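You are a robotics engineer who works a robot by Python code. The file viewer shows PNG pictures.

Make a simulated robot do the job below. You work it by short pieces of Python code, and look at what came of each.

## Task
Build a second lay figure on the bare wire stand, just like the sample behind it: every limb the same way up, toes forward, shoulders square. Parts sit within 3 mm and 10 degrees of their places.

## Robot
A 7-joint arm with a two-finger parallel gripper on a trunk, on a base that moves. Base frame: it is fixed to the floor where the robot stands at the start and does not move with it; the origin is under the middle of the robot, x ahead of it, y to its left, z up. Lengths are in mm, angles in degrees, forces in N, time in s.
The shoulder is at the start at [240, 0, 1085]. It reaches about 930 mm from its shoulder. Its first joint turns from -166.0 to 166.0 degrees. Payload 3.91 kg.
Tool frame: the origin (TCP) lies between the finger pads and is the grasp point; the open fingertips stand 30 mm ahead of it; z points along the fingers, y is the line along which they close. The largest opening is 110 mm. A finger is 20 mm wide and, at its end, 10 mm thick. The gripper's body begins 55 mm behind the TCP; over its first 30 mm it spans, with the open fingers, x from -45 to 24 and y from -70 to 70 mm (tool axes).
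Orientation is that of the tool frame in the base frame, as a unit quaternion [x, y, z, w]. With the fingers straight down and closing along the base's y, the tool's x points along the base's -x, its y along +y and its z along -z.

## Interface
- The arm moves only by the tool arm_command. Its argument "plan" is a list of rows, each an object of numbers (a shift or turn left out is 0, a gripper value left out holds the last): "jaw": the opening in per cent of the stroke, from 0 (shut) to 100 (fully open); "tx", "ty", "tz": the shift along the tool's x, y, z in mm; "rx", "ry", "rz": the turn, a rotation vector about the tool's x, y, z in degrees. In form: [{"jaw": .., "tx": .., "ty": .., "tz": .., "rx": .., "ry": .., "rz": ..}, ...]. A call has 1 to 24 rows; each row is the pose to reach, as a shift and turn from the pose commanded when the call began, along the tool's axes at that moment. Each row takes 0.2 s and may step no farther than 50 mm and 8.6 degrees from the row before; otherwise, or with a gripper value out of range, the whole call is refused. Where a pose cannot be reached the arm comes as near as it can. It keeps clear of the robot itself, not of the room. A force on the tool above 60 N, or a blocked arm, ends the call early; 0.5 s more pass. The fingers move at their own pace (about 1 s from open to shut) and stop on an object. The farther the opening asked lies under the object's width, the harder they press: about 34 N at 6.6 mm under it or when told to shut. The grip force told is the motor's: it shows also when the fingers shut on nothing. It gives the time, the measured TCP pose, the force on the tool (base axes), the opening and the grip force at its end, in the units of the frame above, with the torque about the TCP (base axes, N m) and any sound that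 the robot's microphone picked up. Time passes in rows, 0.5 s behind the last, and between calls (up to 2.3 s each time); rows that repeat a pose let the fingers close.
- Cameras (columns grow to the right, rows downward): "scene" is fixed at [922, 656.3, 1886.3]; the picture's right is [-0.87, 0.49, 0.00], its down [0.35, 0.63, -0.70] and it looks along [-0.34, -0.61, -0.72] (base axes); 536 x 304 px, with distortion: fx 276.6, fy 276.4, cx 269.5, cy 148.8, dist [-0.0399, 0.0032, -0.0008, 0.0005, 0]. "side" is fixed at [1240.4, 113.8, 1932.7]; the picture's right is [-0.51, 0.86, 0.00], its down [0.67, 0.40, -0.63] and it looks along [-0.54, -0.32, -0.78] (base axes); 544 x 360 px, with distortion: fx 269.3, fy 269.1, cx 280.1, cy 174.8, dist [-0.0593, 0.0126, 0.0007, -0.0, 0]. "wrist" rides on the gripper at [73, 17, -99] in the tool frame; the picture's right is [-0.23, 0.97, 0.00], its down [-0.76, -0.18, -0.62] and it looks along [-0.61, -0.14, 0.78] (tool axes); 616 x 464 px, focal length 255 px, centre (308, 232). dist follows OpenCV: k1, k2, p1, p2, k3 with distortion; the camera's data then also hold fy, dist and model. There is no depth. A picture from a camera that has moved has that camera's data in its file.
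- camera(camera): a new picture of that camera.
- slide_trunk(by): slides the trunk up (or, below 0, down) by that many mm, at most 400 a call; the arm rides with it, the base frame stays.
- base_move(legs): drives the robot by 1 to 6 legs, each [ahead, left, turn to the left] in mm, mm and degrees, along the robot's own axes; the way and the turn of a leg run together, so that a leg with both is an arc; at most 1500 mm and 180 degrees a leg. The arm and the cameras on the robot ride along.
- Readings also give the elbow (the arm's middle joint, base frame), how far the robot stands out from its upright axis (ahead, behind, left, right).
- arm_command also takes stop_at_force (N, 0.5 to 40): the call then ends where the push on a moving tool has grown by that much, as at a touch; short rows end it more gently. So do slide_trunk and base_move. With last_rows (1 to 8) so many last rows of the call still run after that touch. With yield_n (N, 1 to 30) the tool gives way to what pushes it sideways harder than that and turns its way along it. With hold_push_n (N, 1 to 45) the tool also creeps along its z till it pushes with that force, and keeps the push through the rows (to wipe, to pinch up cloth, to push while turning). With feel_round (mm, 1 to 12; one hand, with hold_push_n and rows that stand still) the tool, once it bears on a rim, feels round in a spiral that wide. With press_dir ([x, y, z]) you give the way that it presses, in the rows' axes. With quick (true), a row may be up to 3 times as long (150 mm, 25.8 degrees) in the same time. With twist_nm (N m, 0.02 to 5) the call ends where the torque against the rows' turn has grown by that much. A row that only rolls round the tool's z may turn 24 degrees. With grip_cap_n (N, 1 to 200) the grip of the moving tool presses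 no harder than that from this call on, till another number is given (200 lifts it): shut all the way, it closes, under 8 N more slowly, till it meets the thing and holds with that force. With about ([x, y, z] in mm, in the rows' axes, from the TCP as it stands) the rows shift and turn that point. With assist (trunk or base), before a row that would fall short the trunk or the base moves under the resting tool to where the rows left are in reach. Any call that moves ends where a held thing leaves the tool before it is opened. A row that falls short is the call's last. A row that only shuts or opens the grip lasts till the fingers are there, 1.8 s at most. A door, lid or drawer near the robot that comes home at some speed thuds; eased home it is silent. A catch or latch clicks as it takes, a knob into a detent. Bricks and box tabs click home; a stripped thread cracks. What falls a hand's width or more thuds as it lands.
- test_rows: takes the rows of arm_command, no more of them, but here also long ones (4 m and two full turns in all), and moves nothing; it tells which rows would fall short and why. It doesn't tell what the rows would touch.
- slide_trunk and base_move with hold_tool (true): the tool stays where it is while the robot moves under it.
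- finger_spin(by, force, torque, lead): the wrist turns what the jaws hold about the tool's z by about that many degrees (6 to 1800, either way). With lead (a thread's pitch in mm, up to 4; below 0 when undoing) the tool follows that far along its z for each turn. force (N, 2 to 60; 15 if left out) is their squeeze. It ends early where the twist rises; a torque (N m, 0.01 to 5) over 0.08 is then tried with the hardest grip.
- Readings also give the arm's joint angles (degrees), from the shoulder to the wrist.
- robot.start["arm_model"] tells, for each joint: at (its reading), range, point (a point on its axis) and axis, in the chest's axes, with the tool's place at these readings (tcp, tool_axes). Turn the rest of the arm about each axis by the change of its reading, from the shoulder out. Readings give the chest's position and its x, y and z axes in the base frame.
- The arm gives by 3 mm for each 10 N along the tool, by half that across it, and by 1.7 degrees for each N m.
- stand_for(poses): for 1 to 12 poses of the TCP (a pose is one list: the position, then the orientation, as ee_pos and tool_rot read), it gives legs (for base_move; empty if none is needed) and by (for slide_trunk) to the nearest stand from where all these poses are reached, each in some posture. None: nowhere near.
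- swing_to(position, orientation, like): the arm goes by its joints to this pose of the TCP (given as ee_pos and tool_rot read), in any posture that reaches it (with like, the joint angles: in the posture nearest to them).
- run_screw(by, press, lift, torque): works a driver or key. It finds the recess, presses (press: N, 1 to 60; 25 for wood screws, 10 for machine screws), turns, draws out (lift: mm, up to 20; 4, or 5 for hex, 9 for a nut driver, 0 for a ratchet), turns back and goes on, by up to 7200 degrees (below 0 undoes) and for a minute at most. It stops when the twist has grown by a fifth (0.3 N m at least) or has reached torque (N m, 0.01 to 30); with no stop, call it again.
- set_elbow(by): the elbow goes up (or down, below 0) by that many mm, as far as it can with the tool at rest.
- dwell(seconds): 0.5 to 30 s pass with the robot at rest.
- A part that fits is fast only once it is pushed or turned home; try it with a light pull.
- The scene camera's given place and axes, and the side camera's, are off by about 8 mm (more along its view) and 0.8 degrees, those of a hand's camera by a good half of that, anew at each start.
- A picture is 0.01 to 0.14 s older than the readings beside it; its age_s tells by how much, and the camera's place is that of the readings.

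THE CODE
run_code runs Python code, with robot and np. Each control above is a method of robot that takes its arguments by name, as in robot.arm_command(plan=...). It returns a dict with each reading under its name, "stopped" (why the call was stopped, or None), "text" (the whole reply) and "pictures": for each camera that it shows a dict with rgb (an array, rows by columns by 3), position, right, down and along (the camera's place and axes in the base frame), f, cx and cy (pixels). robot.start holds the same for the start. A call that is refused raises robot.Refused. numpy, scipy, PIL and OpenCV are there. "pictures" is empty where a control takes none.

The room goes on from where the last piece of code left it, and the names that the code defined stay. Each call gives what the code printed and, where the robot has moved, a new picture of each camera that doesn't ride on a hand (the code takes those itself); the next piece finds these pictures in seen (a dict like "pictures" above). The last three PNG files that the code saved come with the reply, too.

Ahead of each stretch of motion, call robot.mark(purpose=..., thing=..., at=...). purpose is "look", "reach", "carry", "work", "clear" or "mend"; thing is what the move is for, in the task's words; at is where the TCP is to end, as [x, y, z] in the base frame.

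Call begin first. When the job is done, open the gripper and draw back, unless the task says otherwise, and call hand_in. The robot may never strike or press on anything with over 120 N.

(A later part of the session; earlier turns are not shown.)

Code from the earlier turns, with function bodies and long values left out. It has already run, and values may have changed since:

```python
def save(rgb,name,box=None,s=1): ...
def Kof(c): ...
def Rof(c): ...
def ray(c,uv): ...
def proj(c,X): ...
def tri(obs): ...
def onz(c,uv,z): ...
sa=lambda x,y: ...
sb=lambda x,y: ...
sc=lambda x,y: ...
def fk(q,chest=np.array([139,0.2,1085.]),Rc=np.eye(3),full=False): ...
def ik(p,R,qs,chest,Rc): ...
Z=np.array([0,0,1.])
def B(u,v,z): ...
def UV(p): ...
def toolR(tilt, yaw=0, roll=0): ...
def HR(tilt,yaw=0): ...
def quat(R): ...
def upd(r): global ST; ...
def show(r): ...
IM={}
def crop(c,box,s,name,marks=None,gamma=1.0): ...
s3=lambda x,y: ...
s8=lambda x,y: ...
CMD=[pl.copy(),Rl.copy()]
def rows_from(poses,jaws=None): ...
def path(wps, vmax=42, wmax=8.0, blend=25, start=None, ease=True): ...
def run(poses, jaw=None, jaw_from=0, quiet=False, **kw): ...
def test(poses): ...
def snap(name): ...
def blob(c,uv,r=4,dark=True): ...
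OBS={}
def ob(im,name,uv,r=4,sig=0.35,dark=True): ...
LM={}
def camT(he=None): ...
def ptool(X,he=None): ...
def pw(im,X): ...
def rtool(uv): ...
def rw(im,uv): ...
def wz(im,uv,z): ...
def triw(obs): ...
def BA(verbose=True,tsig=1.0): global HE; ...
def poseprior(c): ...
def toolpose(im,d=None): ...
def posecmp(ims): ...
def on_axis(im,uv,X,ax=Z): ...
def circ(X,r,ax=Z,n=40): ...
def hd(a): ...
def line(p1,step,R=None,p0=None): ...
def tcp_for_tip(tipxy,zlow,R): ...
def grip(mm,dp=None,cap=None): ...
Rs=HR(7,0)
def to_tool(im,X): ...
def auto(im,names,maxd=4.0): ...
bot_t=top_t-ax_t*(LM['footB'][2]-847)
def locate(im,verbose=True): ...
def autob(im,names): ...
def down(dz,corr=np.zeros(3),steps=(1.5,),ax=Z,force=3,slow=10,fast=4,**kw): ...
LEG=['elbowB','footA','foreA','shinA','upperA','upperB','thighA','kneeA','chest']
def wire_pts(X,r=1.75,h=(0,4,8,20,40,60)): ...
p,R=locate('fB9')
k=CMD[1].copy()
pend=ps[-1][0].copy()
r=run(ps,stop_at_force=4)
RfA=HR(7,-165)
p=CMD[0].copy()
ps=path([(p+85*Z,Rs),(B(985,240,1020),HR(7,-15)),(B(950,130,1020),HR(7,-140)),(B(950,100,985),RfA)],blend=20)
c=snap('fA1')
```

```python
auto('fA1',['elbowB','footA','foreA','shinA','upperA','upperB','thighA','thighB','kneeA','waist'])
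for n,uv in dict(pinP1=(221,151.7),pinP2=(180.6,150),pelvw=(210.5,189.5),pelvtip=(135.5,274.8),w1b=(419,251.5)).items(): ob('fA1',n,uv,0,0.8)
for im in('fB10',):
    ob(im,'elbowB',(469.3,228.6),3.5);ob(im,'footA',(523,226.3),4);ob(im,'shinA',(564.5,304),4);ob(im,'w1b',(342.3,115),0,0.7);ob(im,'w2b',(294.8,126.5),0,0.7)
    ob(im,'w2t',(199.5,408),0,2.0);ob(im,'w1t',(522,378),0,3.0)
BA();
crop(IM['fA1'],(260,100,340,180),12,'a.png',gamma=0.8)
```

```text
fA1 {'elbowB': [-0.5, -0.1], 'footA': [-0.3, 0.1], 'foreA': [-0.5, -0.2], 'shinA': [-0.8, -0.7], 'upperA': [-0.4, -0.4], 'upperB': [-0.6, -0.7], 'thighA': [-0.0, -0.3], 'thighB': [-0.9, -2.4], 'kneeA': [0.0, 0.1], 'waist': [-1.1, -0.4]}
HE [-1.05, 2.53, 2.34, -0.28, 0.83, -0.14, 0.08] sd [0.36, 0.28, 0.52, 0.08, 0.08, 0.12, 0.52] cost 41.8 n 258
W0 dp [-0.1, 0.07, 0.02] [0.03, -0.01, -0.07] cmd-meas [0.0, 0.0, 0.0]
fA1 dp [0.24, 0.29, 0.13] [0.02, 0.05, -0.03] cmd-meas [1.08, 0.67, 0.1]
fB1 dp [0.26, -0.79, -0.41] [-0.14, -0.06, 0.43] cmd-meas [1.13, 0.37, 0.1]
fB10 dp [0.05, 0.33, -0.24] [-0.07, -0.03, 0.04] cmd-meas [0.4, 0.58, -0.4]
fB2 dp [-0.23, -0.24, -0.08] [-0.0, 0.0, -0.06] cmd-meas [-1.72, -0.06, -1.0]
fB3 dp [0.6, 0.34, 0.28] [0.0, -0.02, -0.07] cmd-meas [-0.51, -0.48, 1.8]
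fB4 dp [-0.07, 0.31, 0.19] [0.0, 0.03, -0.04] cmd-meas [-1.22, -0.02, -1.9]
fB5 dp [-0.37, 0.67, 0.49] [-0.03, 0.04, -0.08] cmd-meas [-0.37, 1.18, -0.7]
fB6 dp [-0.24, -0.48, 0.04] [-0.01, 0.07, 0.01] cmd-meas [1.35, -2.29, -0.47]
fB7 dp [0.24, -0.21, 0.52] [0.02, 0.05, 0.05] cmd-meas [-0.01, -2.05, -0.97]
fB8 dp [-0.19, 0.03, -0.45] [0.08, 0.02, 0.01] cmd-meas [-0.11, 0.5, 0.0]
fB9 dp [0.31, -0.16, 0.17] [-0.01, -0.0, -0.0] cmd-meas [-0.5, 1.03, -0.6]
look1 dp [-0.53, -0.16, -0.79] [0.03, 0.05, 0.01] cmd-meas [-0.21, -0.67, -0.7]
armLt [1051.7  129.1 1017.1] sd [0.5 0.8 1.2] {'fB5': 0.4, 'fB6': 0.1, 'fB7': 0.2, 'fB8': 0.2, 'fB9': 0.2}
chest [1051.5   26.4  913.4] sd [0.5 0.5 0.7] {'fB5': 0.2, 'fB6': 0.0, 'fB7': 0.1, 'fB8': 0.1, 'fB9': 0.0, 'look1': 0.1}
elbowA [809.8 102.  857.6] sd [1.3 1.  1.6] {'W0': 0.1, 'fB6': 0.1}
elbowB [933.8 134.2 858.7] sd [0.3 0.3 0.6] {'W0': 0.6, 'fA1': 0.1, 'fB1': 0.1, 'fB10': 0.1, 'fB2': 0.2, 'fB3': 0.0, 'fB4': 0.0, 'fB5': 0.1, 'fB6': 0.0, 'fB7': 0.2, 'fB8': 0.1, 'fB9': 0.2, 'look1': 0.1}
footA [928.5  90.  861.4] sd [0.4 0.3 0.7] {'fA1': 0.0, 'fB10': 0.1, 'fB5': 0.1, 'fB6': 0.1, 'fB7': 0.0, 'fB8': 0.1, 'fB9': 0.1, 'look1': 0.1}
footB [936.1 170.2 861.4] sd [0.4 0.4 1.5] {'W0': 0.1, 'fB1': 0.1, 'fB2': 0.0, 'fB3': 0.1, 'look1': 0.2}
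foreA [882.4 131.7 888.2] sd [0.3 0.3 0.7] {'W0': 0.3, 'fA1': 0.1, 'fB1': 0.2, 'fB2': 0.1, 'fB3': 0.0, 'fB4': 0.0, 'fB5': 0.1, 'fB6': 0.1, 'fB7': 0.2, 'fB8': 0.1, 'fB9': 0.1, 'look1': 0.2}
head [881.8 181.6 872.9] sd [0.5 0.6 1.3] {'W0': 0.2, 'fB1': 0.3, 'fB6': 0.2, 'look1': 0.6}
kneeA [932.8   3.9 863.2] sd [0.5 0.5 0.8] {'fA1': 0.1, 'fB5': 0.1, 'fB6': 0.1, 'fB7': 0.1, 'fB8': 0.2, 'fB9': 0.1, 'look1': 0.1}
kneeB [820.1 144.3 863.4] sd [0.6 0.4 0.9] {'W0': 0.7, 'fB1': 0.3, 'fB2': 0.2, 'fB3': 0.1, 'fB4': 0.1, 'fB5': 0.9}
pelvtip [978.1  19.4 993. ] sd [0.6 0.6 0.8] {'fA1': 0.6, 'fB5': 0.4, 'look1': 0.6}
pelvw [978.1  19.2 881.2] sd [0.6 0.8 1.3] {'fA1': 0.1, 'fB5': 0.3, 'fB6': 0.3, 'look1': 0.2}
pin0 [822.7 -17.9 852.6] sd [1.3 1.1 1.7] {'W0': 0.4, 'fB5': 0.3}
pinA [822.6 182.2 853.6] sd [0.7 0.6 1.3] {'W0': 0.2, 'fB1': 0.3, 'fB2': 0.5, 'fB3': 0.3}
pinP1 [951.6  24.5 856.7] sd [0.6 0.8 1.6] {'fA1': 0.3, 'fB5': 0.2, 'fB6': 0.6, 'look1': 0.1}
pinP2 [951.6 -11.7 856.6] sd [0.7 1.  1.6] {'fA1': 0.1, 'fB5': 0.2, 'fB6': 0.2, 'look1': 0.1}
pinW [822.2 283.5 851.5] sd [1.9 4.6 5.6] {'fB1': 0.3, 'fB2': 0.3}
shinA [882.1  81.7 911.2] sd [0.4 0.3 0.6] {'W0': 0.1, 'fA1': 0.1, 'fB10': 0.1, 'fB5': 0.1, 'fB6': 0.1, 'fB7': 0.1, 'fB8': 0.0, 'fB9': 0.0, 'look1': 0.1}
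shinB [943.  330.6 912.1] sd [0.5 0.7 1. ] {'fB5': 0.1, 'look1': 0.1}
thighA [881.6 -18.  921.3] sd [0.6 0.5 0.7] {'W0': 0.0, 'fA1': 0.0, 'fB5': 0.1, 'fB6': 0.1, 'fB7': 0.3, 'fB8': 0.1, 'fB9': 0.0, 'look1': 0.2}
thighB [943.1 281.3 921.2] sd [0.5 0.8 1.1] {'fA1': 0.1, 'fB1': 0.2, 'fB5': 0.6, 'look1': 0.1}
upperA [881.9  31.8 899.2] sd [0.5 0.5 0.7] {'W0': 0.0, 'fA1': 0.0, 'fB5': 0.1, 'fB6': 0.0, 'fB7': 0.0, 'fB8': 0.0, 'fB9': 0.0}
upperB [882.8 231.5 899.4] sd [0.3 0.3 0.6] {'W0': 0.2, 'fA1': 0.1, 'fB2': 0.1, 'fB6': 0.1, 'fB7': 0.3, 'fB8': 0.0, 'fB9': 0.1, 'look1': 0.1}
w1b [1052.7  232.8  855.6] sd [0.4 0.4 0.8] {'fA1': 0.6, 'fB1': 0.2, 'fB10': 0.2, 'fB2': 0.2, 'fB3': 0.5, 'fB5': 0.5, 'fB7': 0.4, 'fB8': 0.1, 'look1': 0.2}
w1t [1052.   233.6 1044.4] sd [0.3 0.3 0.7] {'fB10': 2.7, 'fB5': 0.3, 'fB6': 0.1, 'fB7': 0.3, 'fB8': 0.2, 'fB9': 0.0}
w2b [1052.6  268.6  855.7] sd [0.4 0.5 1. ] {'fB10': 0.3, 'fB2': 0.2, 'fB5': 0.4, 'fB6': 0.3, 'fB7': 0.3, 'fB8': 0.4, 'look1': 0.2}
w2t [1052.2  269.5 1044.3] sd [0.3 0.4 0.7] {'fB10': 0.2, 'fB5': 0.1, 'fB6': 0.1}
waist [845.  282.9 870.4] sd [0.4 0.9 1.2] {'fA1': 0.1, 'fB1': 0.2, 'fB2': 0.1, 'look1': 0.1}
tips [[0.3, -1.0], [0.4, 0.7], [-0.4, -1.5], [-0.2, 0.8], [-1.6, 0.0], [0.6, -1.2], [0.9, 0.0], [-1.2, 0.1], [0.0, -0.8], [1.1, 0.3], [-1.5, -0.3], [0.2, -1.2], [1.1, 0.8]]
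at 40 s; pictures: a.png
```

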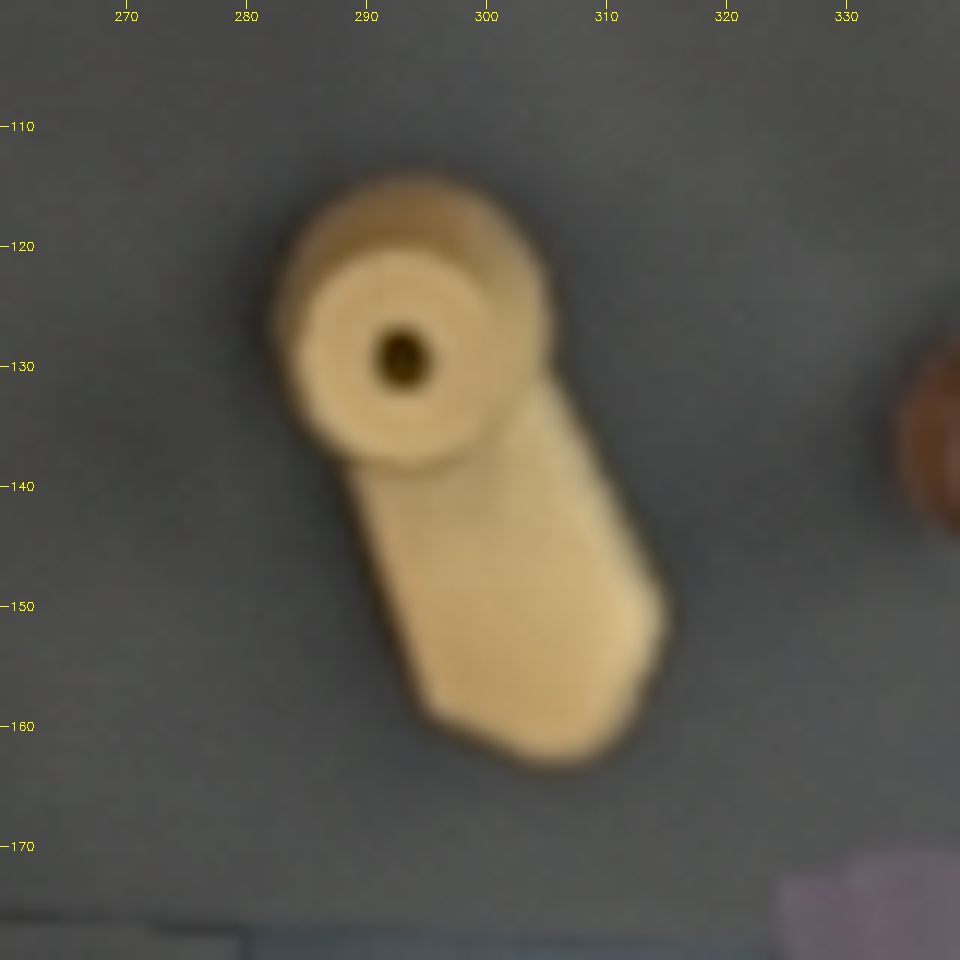

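```python
e=np.array([UV(wz('fA1',uv,850)) for uv in((288.3,139),(294.8,159),(305.3,130.5),(315.2,150.5))]);print(e)
a1=np.degrees(np.arctan2(*(e[1]-e[0])[1::-1]));a2=np.degrees(np.arctan2(*(e[3]-e[2])[1::-1]));m=(e[1]+e[3])/2-UV(LM['footA']);a3=np.degrees(np.arctan2(m[1],m[0]));print(a1,a2,a3)
hA=(a3+(a1+a2)/2)/2
RfA=HR(7,hA-180);tipc=np.r_[LM['footA'][:2],0]+23*hd(hA)
pa=tcp_for_tip(tipc,848.2,RfA);print(hA,UV(pa))
for z in (930,960,993): print('pelvis wire in tool',(np.r_[LM['pelvtip'][:2],z]-pa)@RfA)
print('arm wire',(LM['armLt']-pa)@RfA)
```

```text
[[938.9  85.1 850. ]
 [956.8  91.3 850. ]
 [931.  100.2 850. ]
 [948.  110.  850. ]]
19.129903557714755 29.961470056355918 24.067733188664672
24.306709997850007 [952.8 101.  879.2]
pelvis wire in tool [ 16.6 -84.8 -49.1]
pelvis wire in tool [ 20.3 -84.8 -78.9]
pelvis wire in tool [  24.3  -84.8 -111.7]
arm wire [ -84.2  -15.1 -149.3]
at 40 s; pictures: none, as the robot has not moved
```

```python
run(path([(pa+45*Z,RfA),(pa,RfA)],vmax=28))
c=snap('fA2');auto('fA2',['elbowB','footA','foreA','shinA','upperA','kneeA']);p,R=locate('fA2')
print('bore in tool',(LM['footA']-p)@R)
crop(c,(200,60,420,280),4,'a.png',gamma=0.8)
d=pa-p;print('err',UV(d))
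if np.linalg.norm(d)<2.0:
    grip(0,cap=34)
    c=snap('fA3');crop(c,(200,60,420,280),4,'b.png',gamma=0.8)
```

```text
t 41.3 stop None uvz [952.8 100.6 880.7] F [ 0.2 -0.9 -0.8] M [-0.01, 0.0, -0.03] grip 32.2 0.1 q [-28.3  90.9  91.3  71.9  83.   93.2 124.1] elbow [ 649.2  266.  1089.4] chest [259.9, -14.1, 1083.4]
    ["joints allow a turn about the tool's z of: [40.0, -300.0]"]
   meas-cmd [ 0.1 -0.4  1.5] [0.16, 0.05, 0.06]
fA2 {'elbowB': [-2.1, 1.0], 'footA': [-1.9, 1.0], 'foreA': [-2.8, 0.9], 'shinA': [-4.4, 0.6], 'kneeA': [-2.0, 0.9]}
fA2 true-cmd [-0.42, 0.97, 0.81] rot [0.08, 0.13, 0.06] {'elbowB': 0.4, 'footA': 0.2, 'foreA': 0.1, 'shinA': 0.2, 'kneeA': 0.2}
bore in tool [24.2 -1.1 21.7]
err [ 0.4 -1.  -0.8]
t 42.0 stop None uvz [952.8 100.6 880.6] F [1.  0.3 0.2] M [0.02, 0.02, 0.0] grip 17.6 34.4 q [-28.3  90.9  91.3  72.   83.   93.2 124.1] elbow [ 649.2  266.  1089.4] chest [260.0, -14.1, 1083.3]
    ['mean force: [0.11, -0.01, -0.03]', "joints allow a turn about the tool's z of: [40.0, -300.0]"]
at 42 s; pictures: scene, side, a.png, b.png
```

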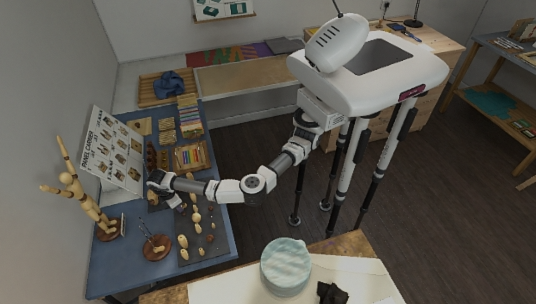

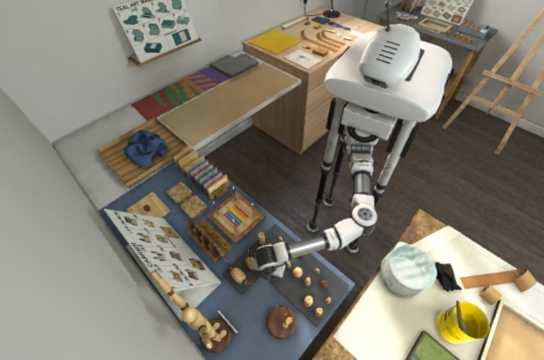

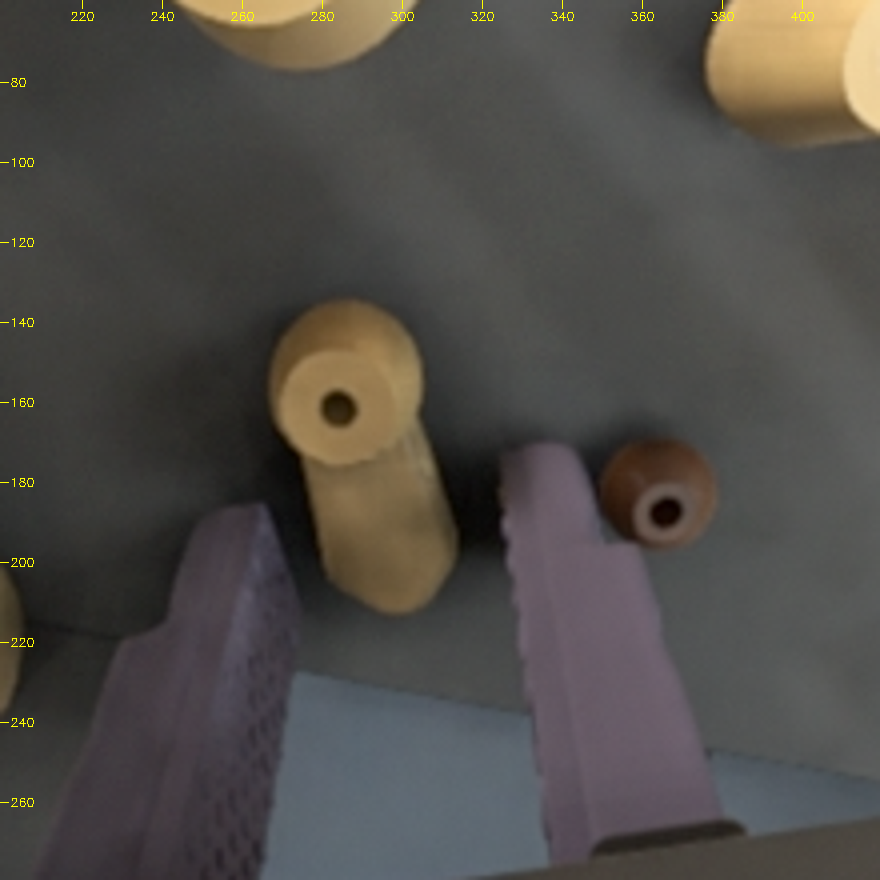

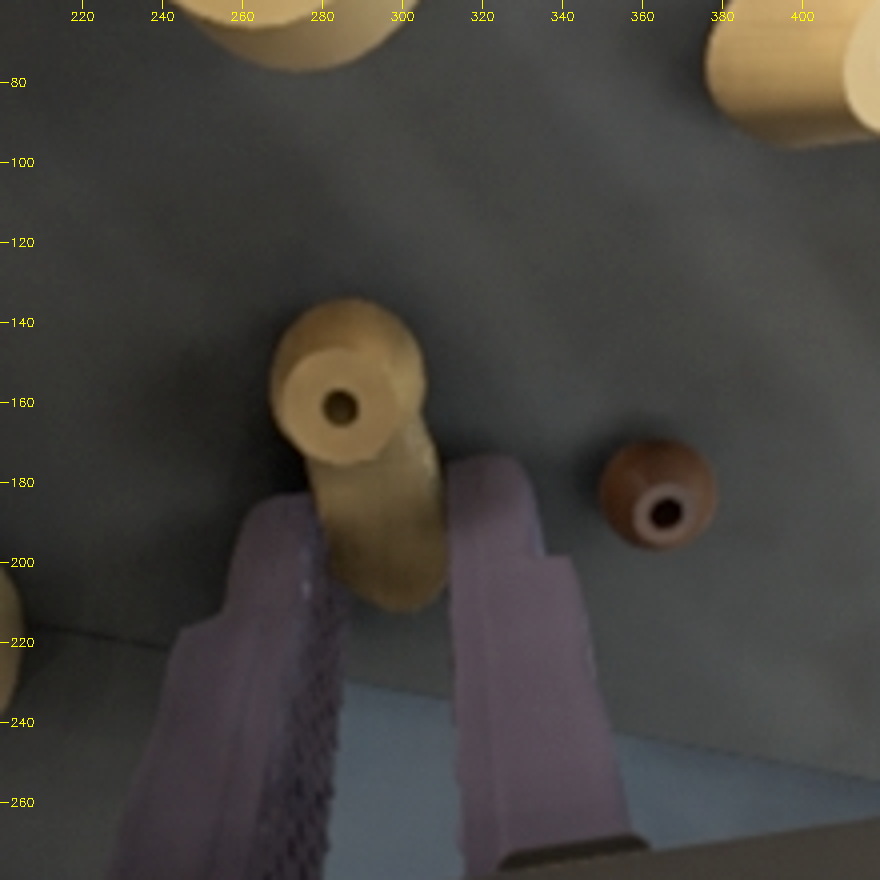

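```python
auto('fA3',['elbowB','foreA','shinA','upperA','kneeA']);p,R=locate('fA3')
bA=blob(IM['fA3'],(284.5,161.5),7)
top_t=to_tool('fA3',wz('fA3',bA,LM['footA'][2]));ax_t=R.T@Z;bot_t=top_t-ax_t*(LM['footA'][2]-846);print(bA,top_t,bot_t)
pt=LM['w1t']+5*Z-Rs@bot_t;print(UV(pt))
robot.mark(purpose='carry',thing='second foot to the right leg wire',at=np.r_[pt[:2],890].tolist())
p=CMD[0].copy()
ps=path([(p+95*Z,RfA),(B(975,170,1085),HR(7,-70)),(pt+12*Z,Rs),(pt,Rs)],blend=25);print(len(ps))
run(ps)
c=snap('fA4');auto('fA4',['elbowB','foreA','shinA','upperA','upperB','thighA','kneeA','chest']);autob('fA4',['w2t','armLt'])
p,R=locate('fA4');print(blob(c,bA,7),'tip - bottom',UV(LM['w1t']-(p+R@bot_t)))
crop(c,(190,80,380,220),7,'b.png',gamma=0.8,marks=[pw('fA4',LM['w2t']),pw('fA4',LM['w1t']),ptool(bot_t)])
```

```text
fA3 {'elbowB': [-2.0, 1.2], 'foreA': [-2.8, 1.2], 'shinA': [-4.3, 1.1], 'kneeA': [-2.0, 1.0]}
fA3 true-cmd [-0.48, 0.96, 0.75] rot [0.08, 0.11, 0.07] {'elbowB': 0.4, 'foreA': 0.1, 'shinA': 0.2, 'kneeA': 0.2}
[284.7 161.5] [24.2 -0.8 21.7] [22.3 -0.8 37. ]
[1025.4  232.8 1083.4]
24
t 47.3 stop None uvz [1025.4  233.5 1084.5] F [1.  0.4 0.1] M [-0.01, -0.03, 0.01] grip 17.6 34.0 q [-23.9 109.5  93.8  40.7  74.8  95.2  -5.6] elbow [ 650.   232.3 1199.8] chest [259.9, -14.1, 1083.4]
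    ["joints allow a turn about the tool's z of: [170.0, -170.0]"]
   meas-cmd [-0.   0.7  1.1] [-0.18, -0.01, 0.22]
fA4 {'elbowB': [-0.2, 1.4], 'foreA': [-0.3, 1.3], 'shinA': [-0.4, 1.6], 'upperA': [-0.6, 1.7], 'upperB': [0.3, -1.3], 'thighA': [-0.7, 1.8], 'kneeA': [-0.7, 1.9], 'chest': [-0.7, 2.6]}
far fA4 w2t [228.8 163.7] [229.1 166.6]
far fA4 armLt [462.7 101.4] [462.1 104.6]
fA4 true-cmd [1.71, 0.4, 0.39] rot [-0.11, -0.05, 0.19] {'elbowB': 0.1, 'foreA': 0.0, 'shinA': 0.1, 'upperA': 0.2, 'upperB': 2.5, 'thighA': 0.1, 'kneeA': 0.3, 'chest': 0.1, 'w2t': 0.3, 'armLt': 0.1}
[284.7 161.6] tip - bottom [-1.7 -0.4 -5.4]
at 47 s; pictures: scene, side, b.png
```

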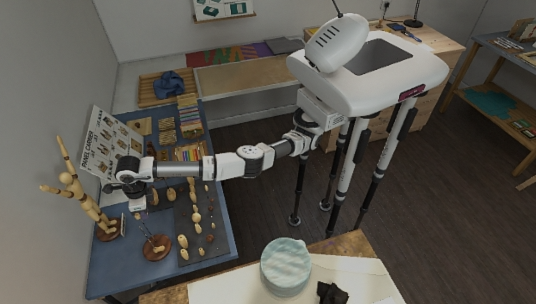

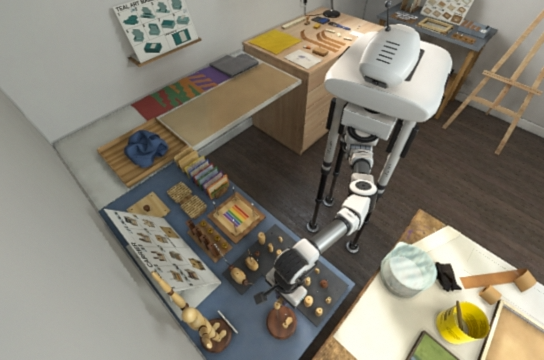

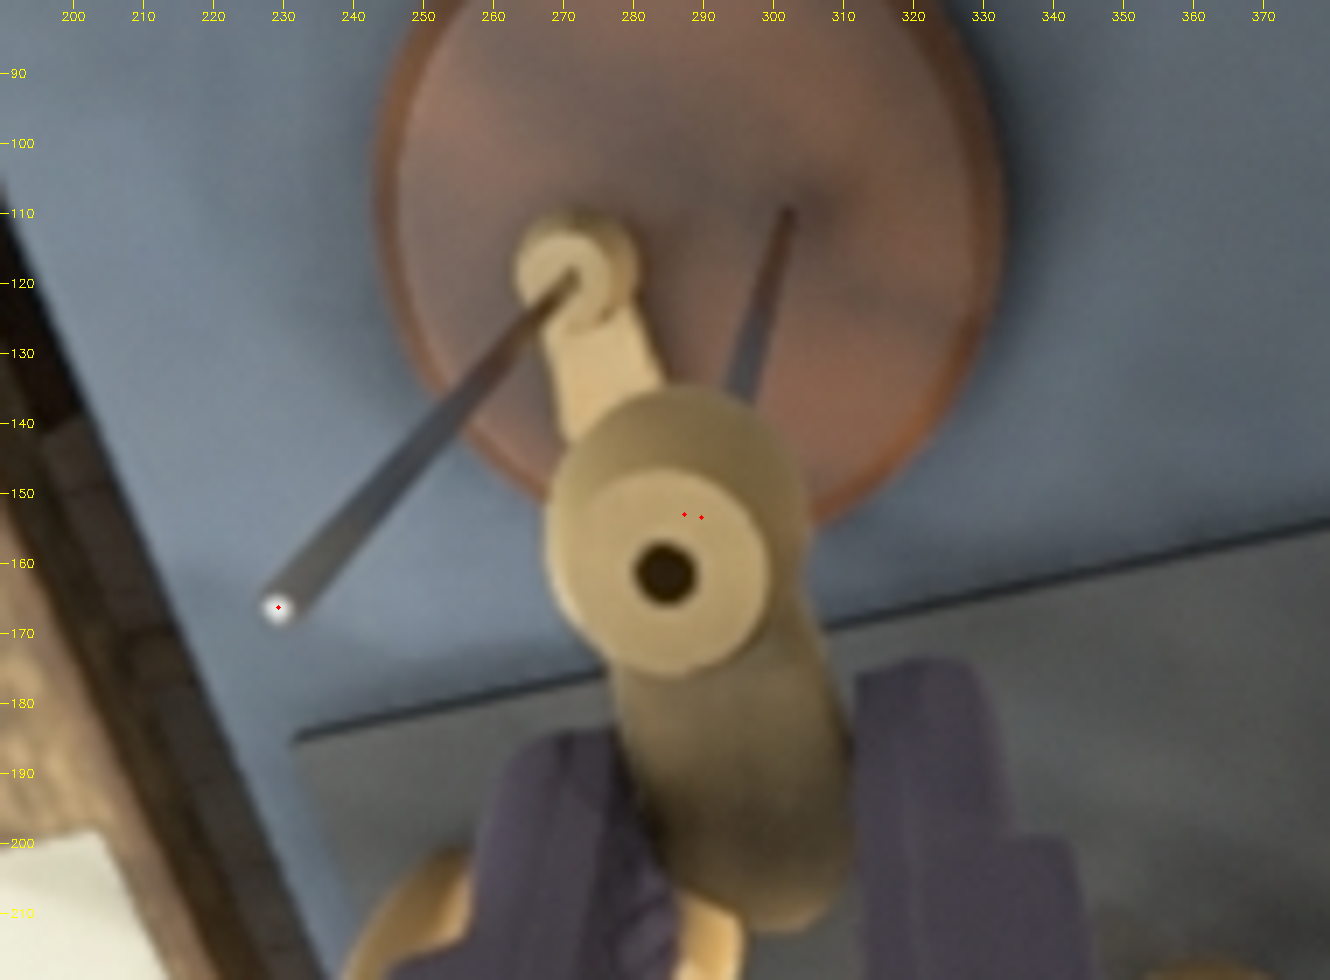

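```python
OBS.pop(('fA4','upperB'))
r=down(26,corr=B(-1.2,-0.5,0),steps=(1.5,),slow=12,fast=3.5,force=6)
c=snap('fA5');auto('fA5',['elbowB','foreA','shinA','upperA','thighA','kneeA','chest']);autob('fA5',['w2t','armLt'])
p,R=locate('fA5');print('tip - bottom',UV(LM['w1t']-(p+R@bot_t)))
crop(c,(190,80,380,220),7,'b.png',gamma=0.8)
```

```text
t 50.0 stop None uvz [1023.5  231.8 1057.5] F [-0.1  0.2 -0.2] M [0.0, -0.01, 0.0] grip 17.6 34.5 q [-26.4 107.9  94.   46.   75.1  92.4  -8. ] elbow [ 645.8  245.7 1192.2] chest [260.0, -14.1, 1083.3]
    ["joints allow a turn about the tool's z of: [180.0, -170.0]"]
   meas-cmd [-0.7 -0.5  0.1] [-0.3, 0.0, 0.21]
fA5 {'elbowB': [0.1, 1.2], 'foreA': [0.2, 0.9], 'shinA': [0.1, 0.9], 'upperA': [-0.0, 1.1], 'thighA': [-0.0, 1.0], 'kneeA': [-0.1, 1.3], 'chest': [-1.1, 2.2]}
fA5 true-cmd [0.76, -0.06, 0.81] rot [-0.21, -0.2, 0.08] {'elbowB': 0.2, 'foreA': 0.1, 'shinA': 0.1, 'upperA': 0.0, 'thighA': 0.2, 'kneeA': 0.1, 'chest': 0.2, 'w2t': 0.2, 'armLt': 0.2}
tip - bottom [ 0.3  0.6 20.1]
at 50 s; pictures: scene, side, b.png
```

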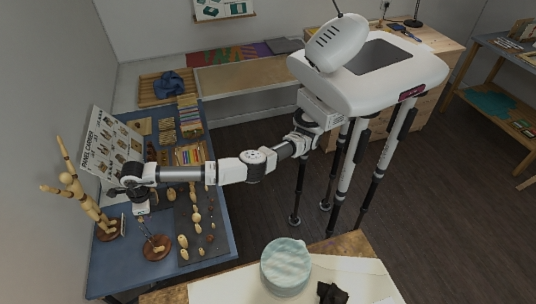

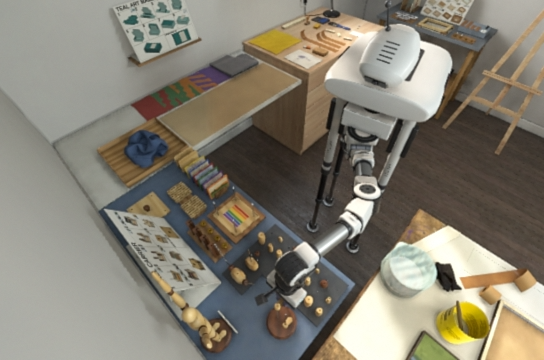

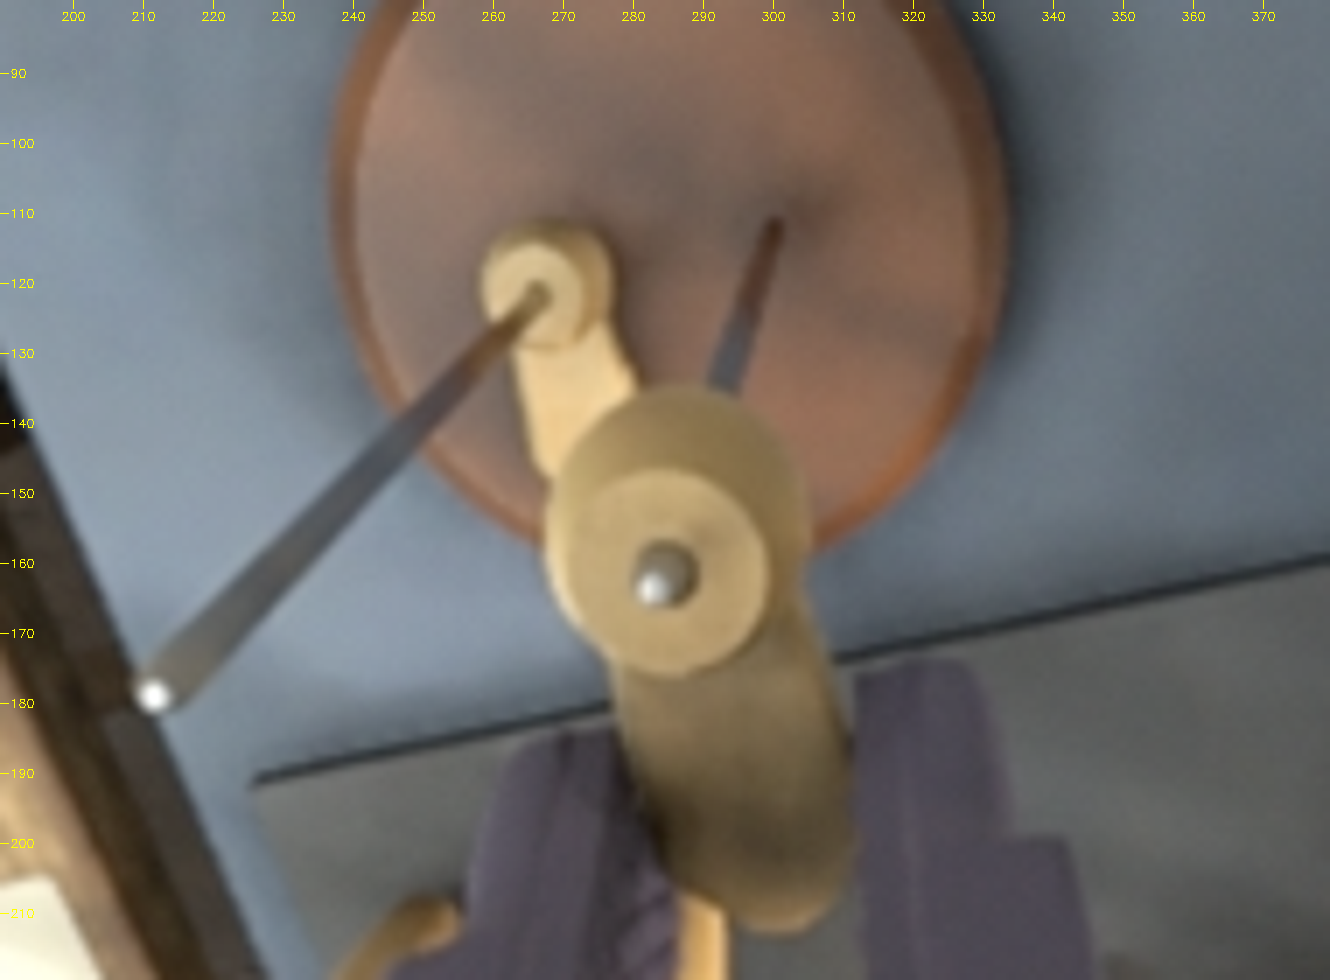

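```python
def slide(pend,last=6,force=6,step=8,**kw):
    k=CMD[1].copy();p0=CMD[0].copy();d=pend-p0;L=np.linalg.norm(d);a=d/L
    ps=line(pend-a*last,step) if L>last+1 else []
    ps+=line(pend,1.5,p0=ps[-1][0] if ps else p0)
    if len(ps)>24:
        ps=line(pend-a*last,(L-last)/(24-int(np.ceil(last/1.5))-0.01));ps+=line(pend,1.5,p0=ps[-1][0])
    r=run(ps,stop_at_force=force,**kw)
    if r['stopped']: CMD[1]=k;CMD[0]=p0+a*((np.array(r['ee_pos'])-p0)@a)
    return r
pend=CMD[0]+B(0.6,-0.3,0);pend[2]=890.0
r=slide(pend,force=5)
c=snap('fA6');crop(c,(150,20,450,260),5,'a.png',gamma=0.8)
```

```text
t 53.4 stop stopped in row 9: the force on the tool changed by as much as was asked; the commanded pose now lies on the row's line, as far along as the tool got uvz [1024.6  232.   993.7] F [ 0.6 -1.2  0.1] M [0.0, -0.01, 0.0] grip 17.6 34.0 q [-29.1 103.6  95.6  52.4  77.   86.9 -10.9] elbow [ 640.9  267.4 1164.6] chest [260.0, -14.1, 1083.3]
    ["joints allow a turn about the tool's z of: [180.0, -160.0]", "stopped in row 9: the force on the tool changed by as much as was asked; the commanded pose now lies on the row's line, as far along as the tool got"]
   meas-cmd [0. 0. 0.] [0.0, 0.0, 0.0]
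at 53 s; pictures: scene, side, a.png
```

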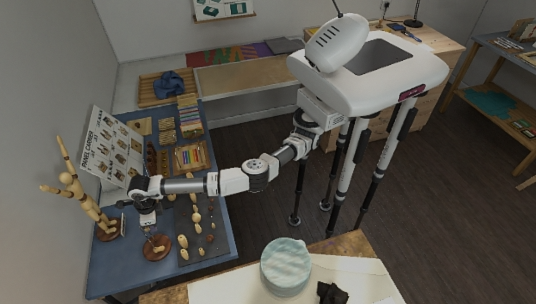

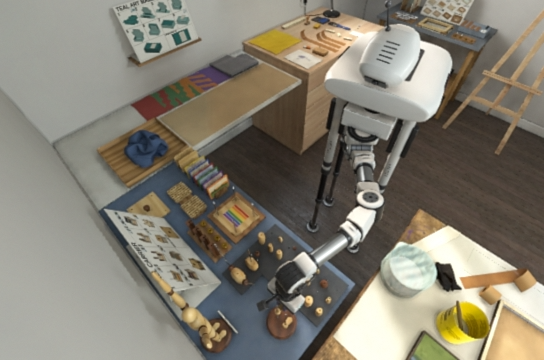

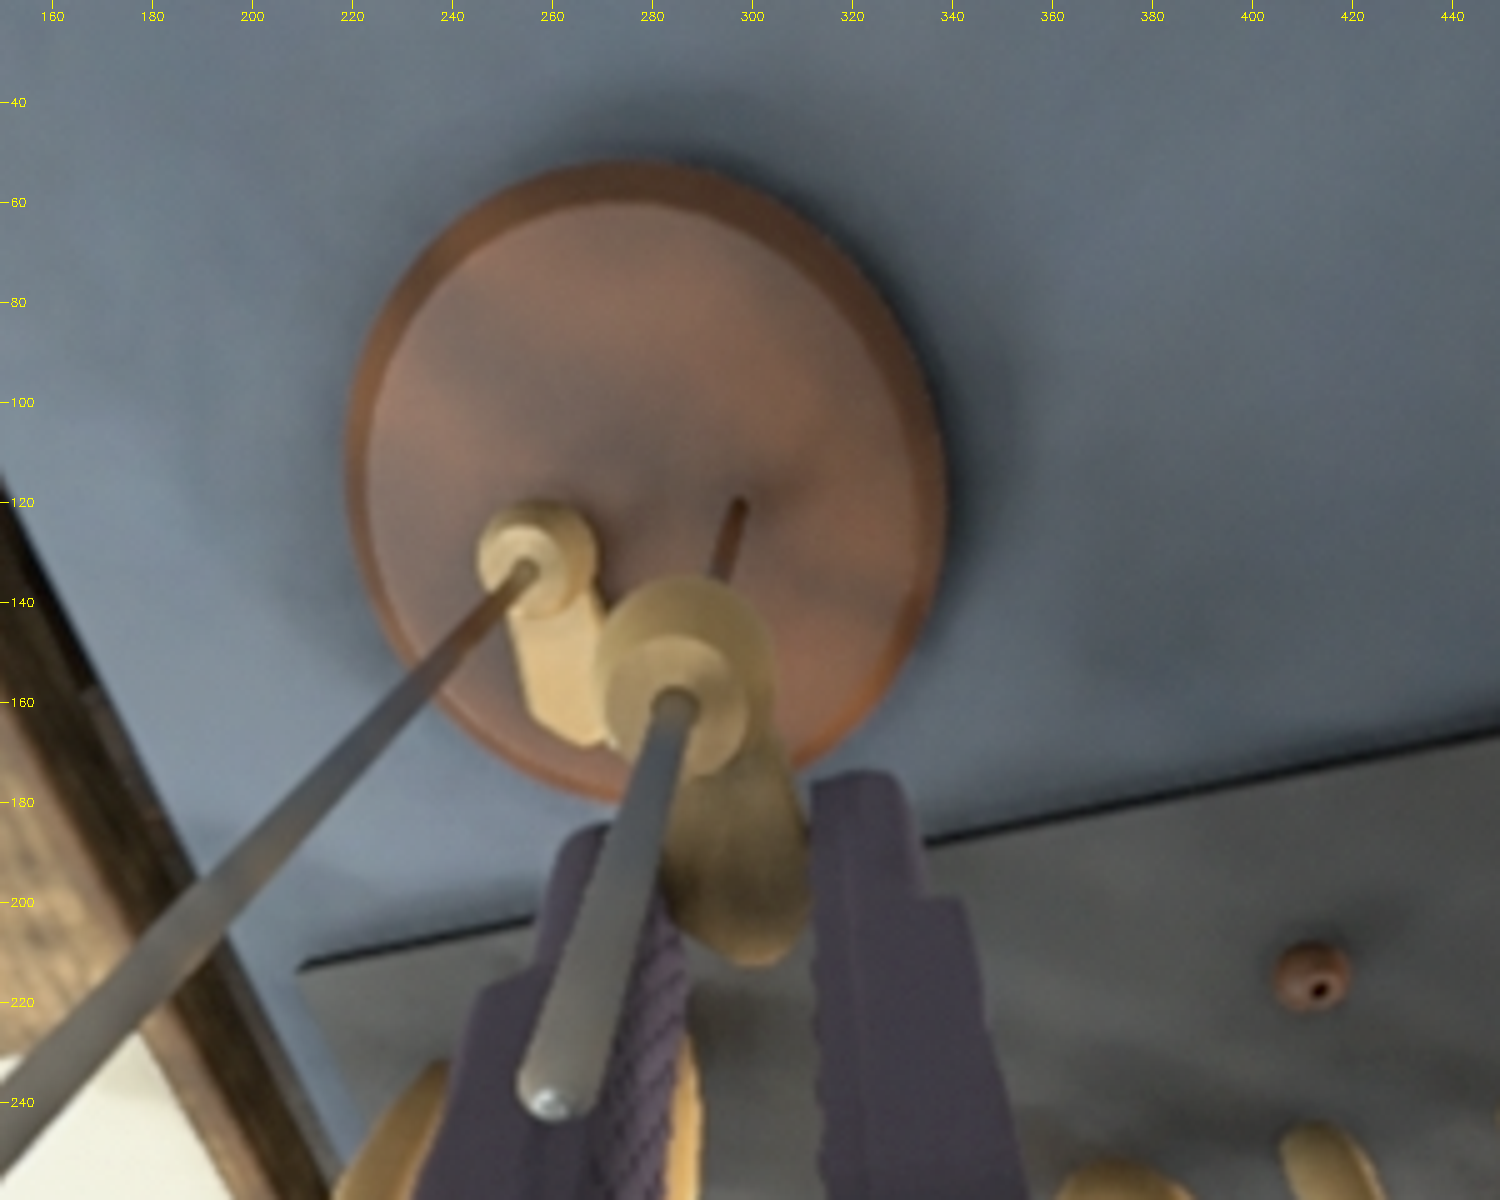

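```python
auto('fA6',['elbowB','foreA','shinA','upperA','thighA','kneeA','chest']);ob('fA6','w1b',(297.3,121),0,0.7);ob('fA6','w1t',(259.8,240.3),0,1.5)
p,R=locate('fA6')
for n in('w1t','w2t'): print(n,(LM[n]-p)@R)
wi=LM['w1b']+(LM['w1t']-LM['w1b'])*((p+R@bot_t)[2]-855.6)/188.8
print('wire - bottom',UV(wi-(p+R@bot_t)))
crop(IM['fA6'],(0,0,616,464),3,'a.png',gamma=0.8)
```

```text
fA6 {'elbowB': [0.3, 1.1], 'foreA': 'no', 'shinA': 'no', 'upperA': [0.6, 1.1], 'kneeA': [0.4, 1.1]}
fA6 true-cmd [0.83, 0.42, 0.27] rot [-0.18, -0.05, 0.11] {'elbowB': 0.1, 'upperA': 0.1, 'kneeA': 0.0, 'w1b': 0.3, 'w1t': 0.4}
w1t [ 32.8  -0.8 -46.7]
w2t [ 33.  -36.8 -46.7]
wire - bottom [ 0.4 -0.1 -0. ]
at 53 s; pictures: a.png
```

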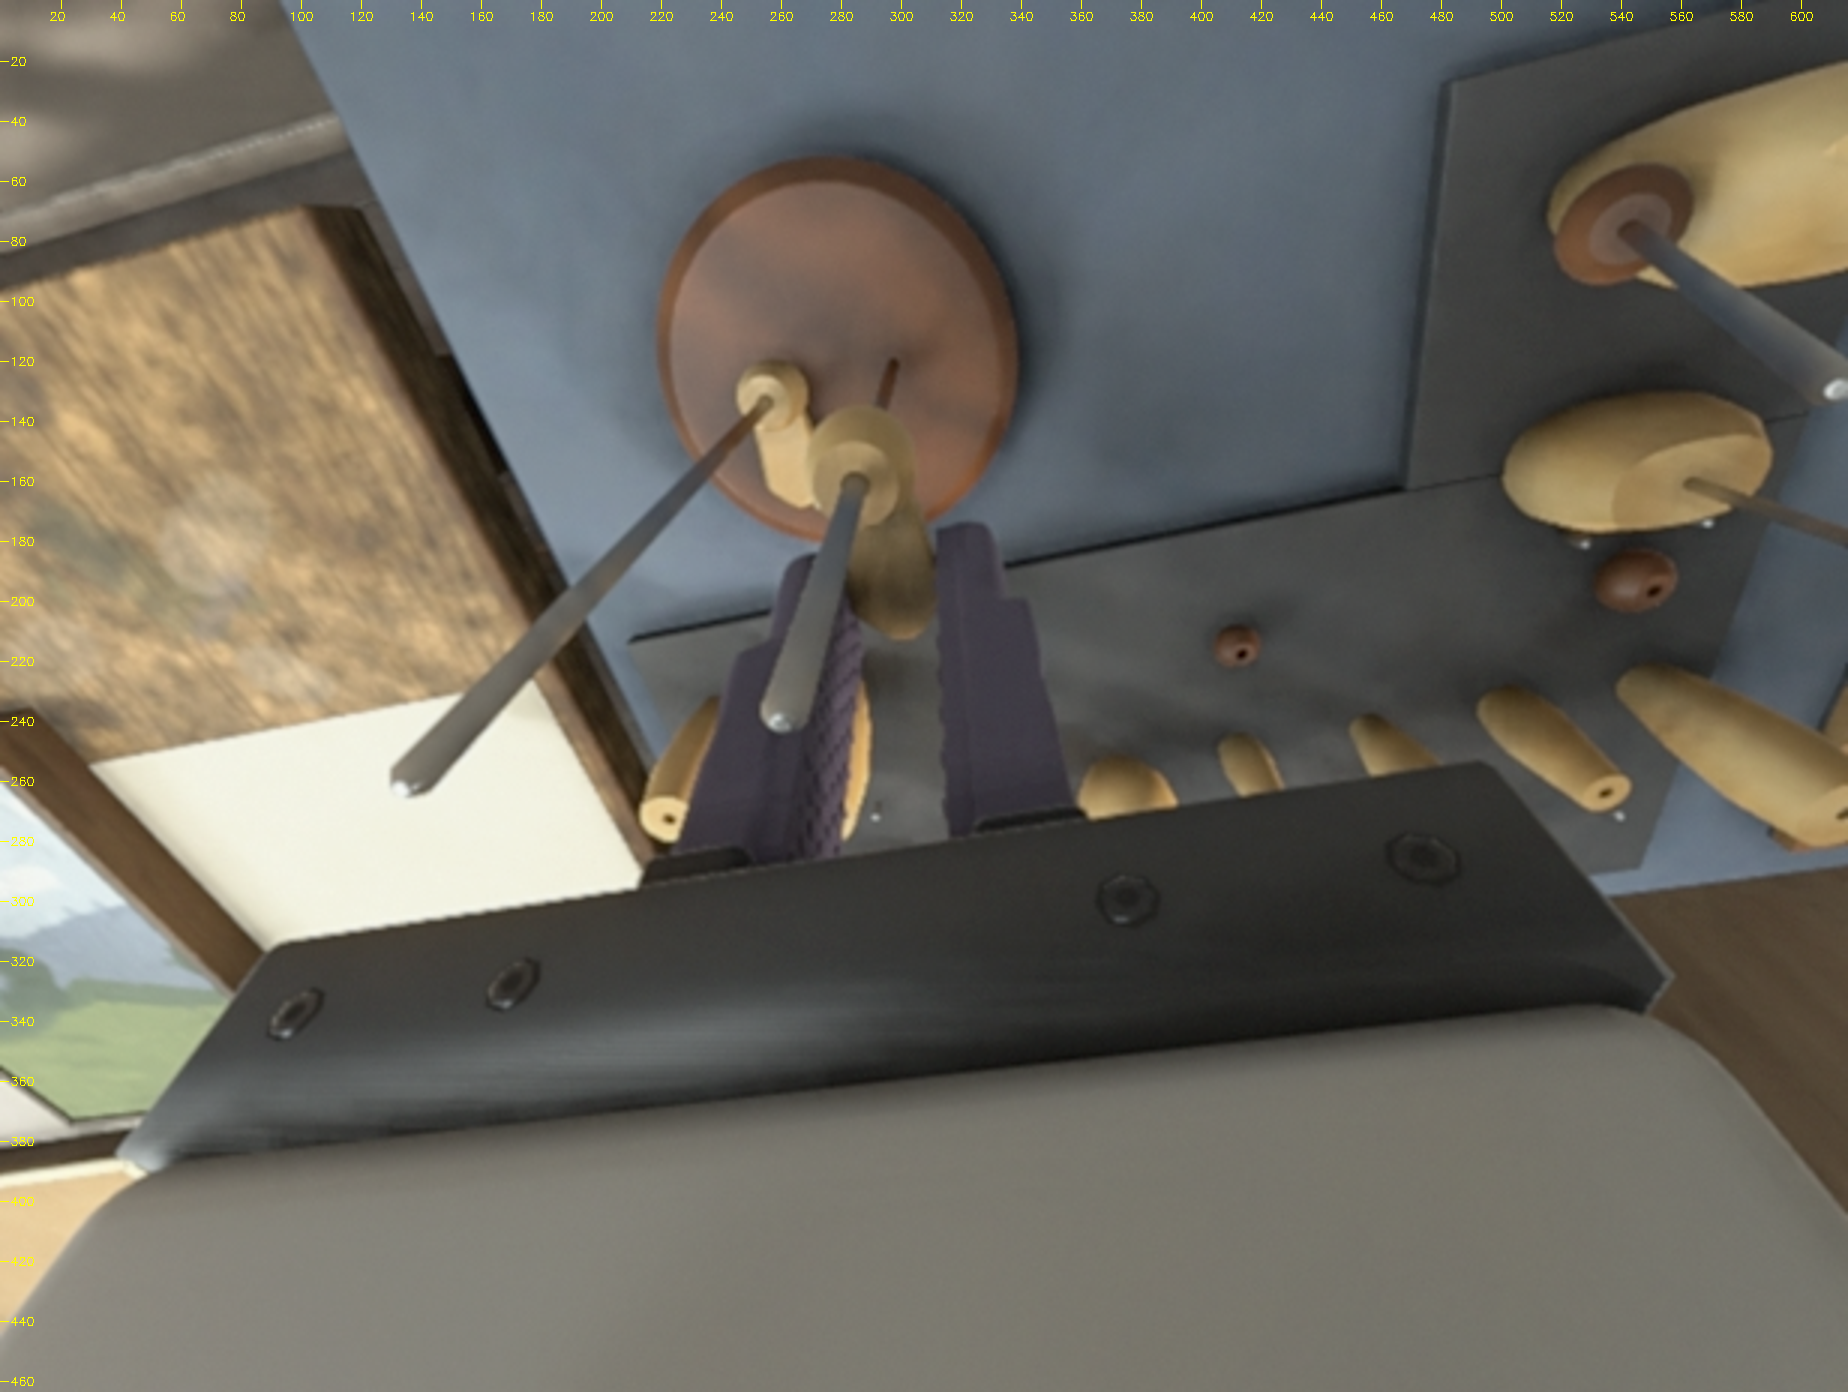

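```python
k=CMD[1].copy()
ps=line(CMD[0]+B(0.2,-0.1,-14),2.5)
pend=CMD[0]+B(0.6,-0.4,0);pend[2]=890.0
ps+=line(pend+6*Z,7,p0=ps[-1][0]);ps+=line(pend,1.5,p0=ps[-1][0]);print(len(ps))
r=run(ps,stop_at_force=7)
if r['stopped']: CMD[1]=k;CMD[0]=np.r_[pend[:2],r['ee_pos'][2]]
c=snap('fA7');crop(c,(150,20,450,260),5,'a.png',gamma=0.8)
```

```text
22
t 59.1 stop None uvz [1025.2  231.5  890.5] F [ 0.6 -0.7 -0.2] M [-0.01, 0.04, 0.0] grip 17.6 34.4 q [-30.4  96.1  99.5  56.5  81.1  78.5 -13.2] elbow [ 642.8  277.1 1114.8] chest [260.0, -14.1, 1083.3]
    ["joints allow a turn about the tool's z of: [180.0, -160.0]"]
   meas-cmd [ 0.2 -0.3  0.5] [-0.18, -0.01, 0.22]
at 59 s; pictures: scene, side, a.png
```

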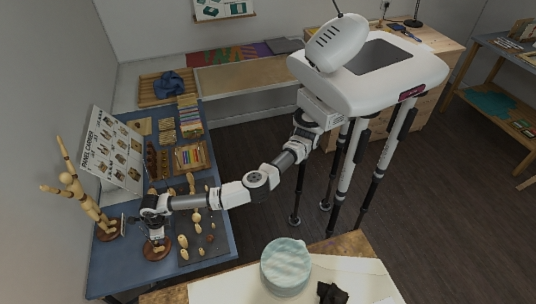

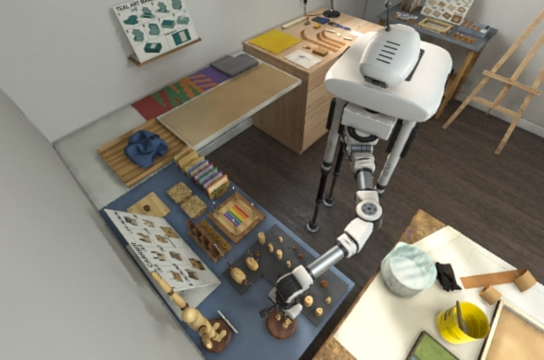

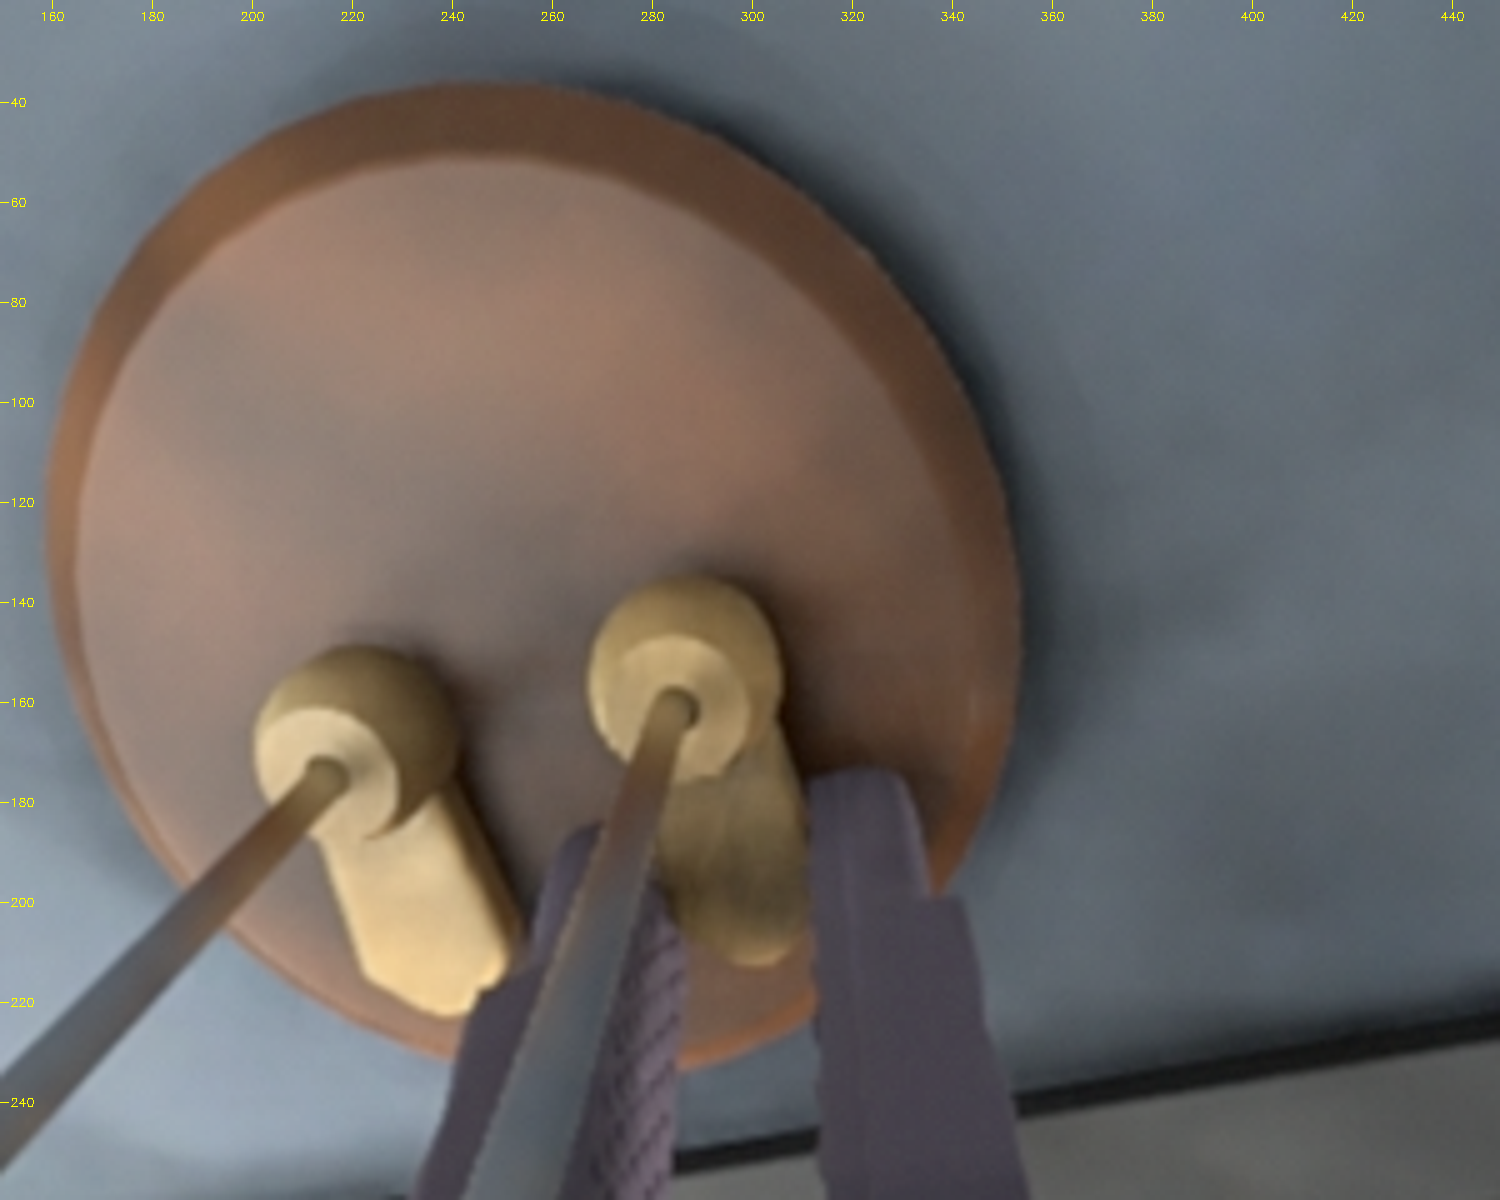

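```python
import matplotlib; matplotlib.use('Agg')
import matplotlib.pyplot as plt
```

```text
Traceback (most recent call last):
  File "code35", line 2, in <module>
    import matplotlib; matplotlib.use('Agg')
    ^^^^^^^^^^^^^^^^^
ModuleNotFoundError: No module named 'matplotlib'
at 59 s; pictures: none, as the robot has not moved
```

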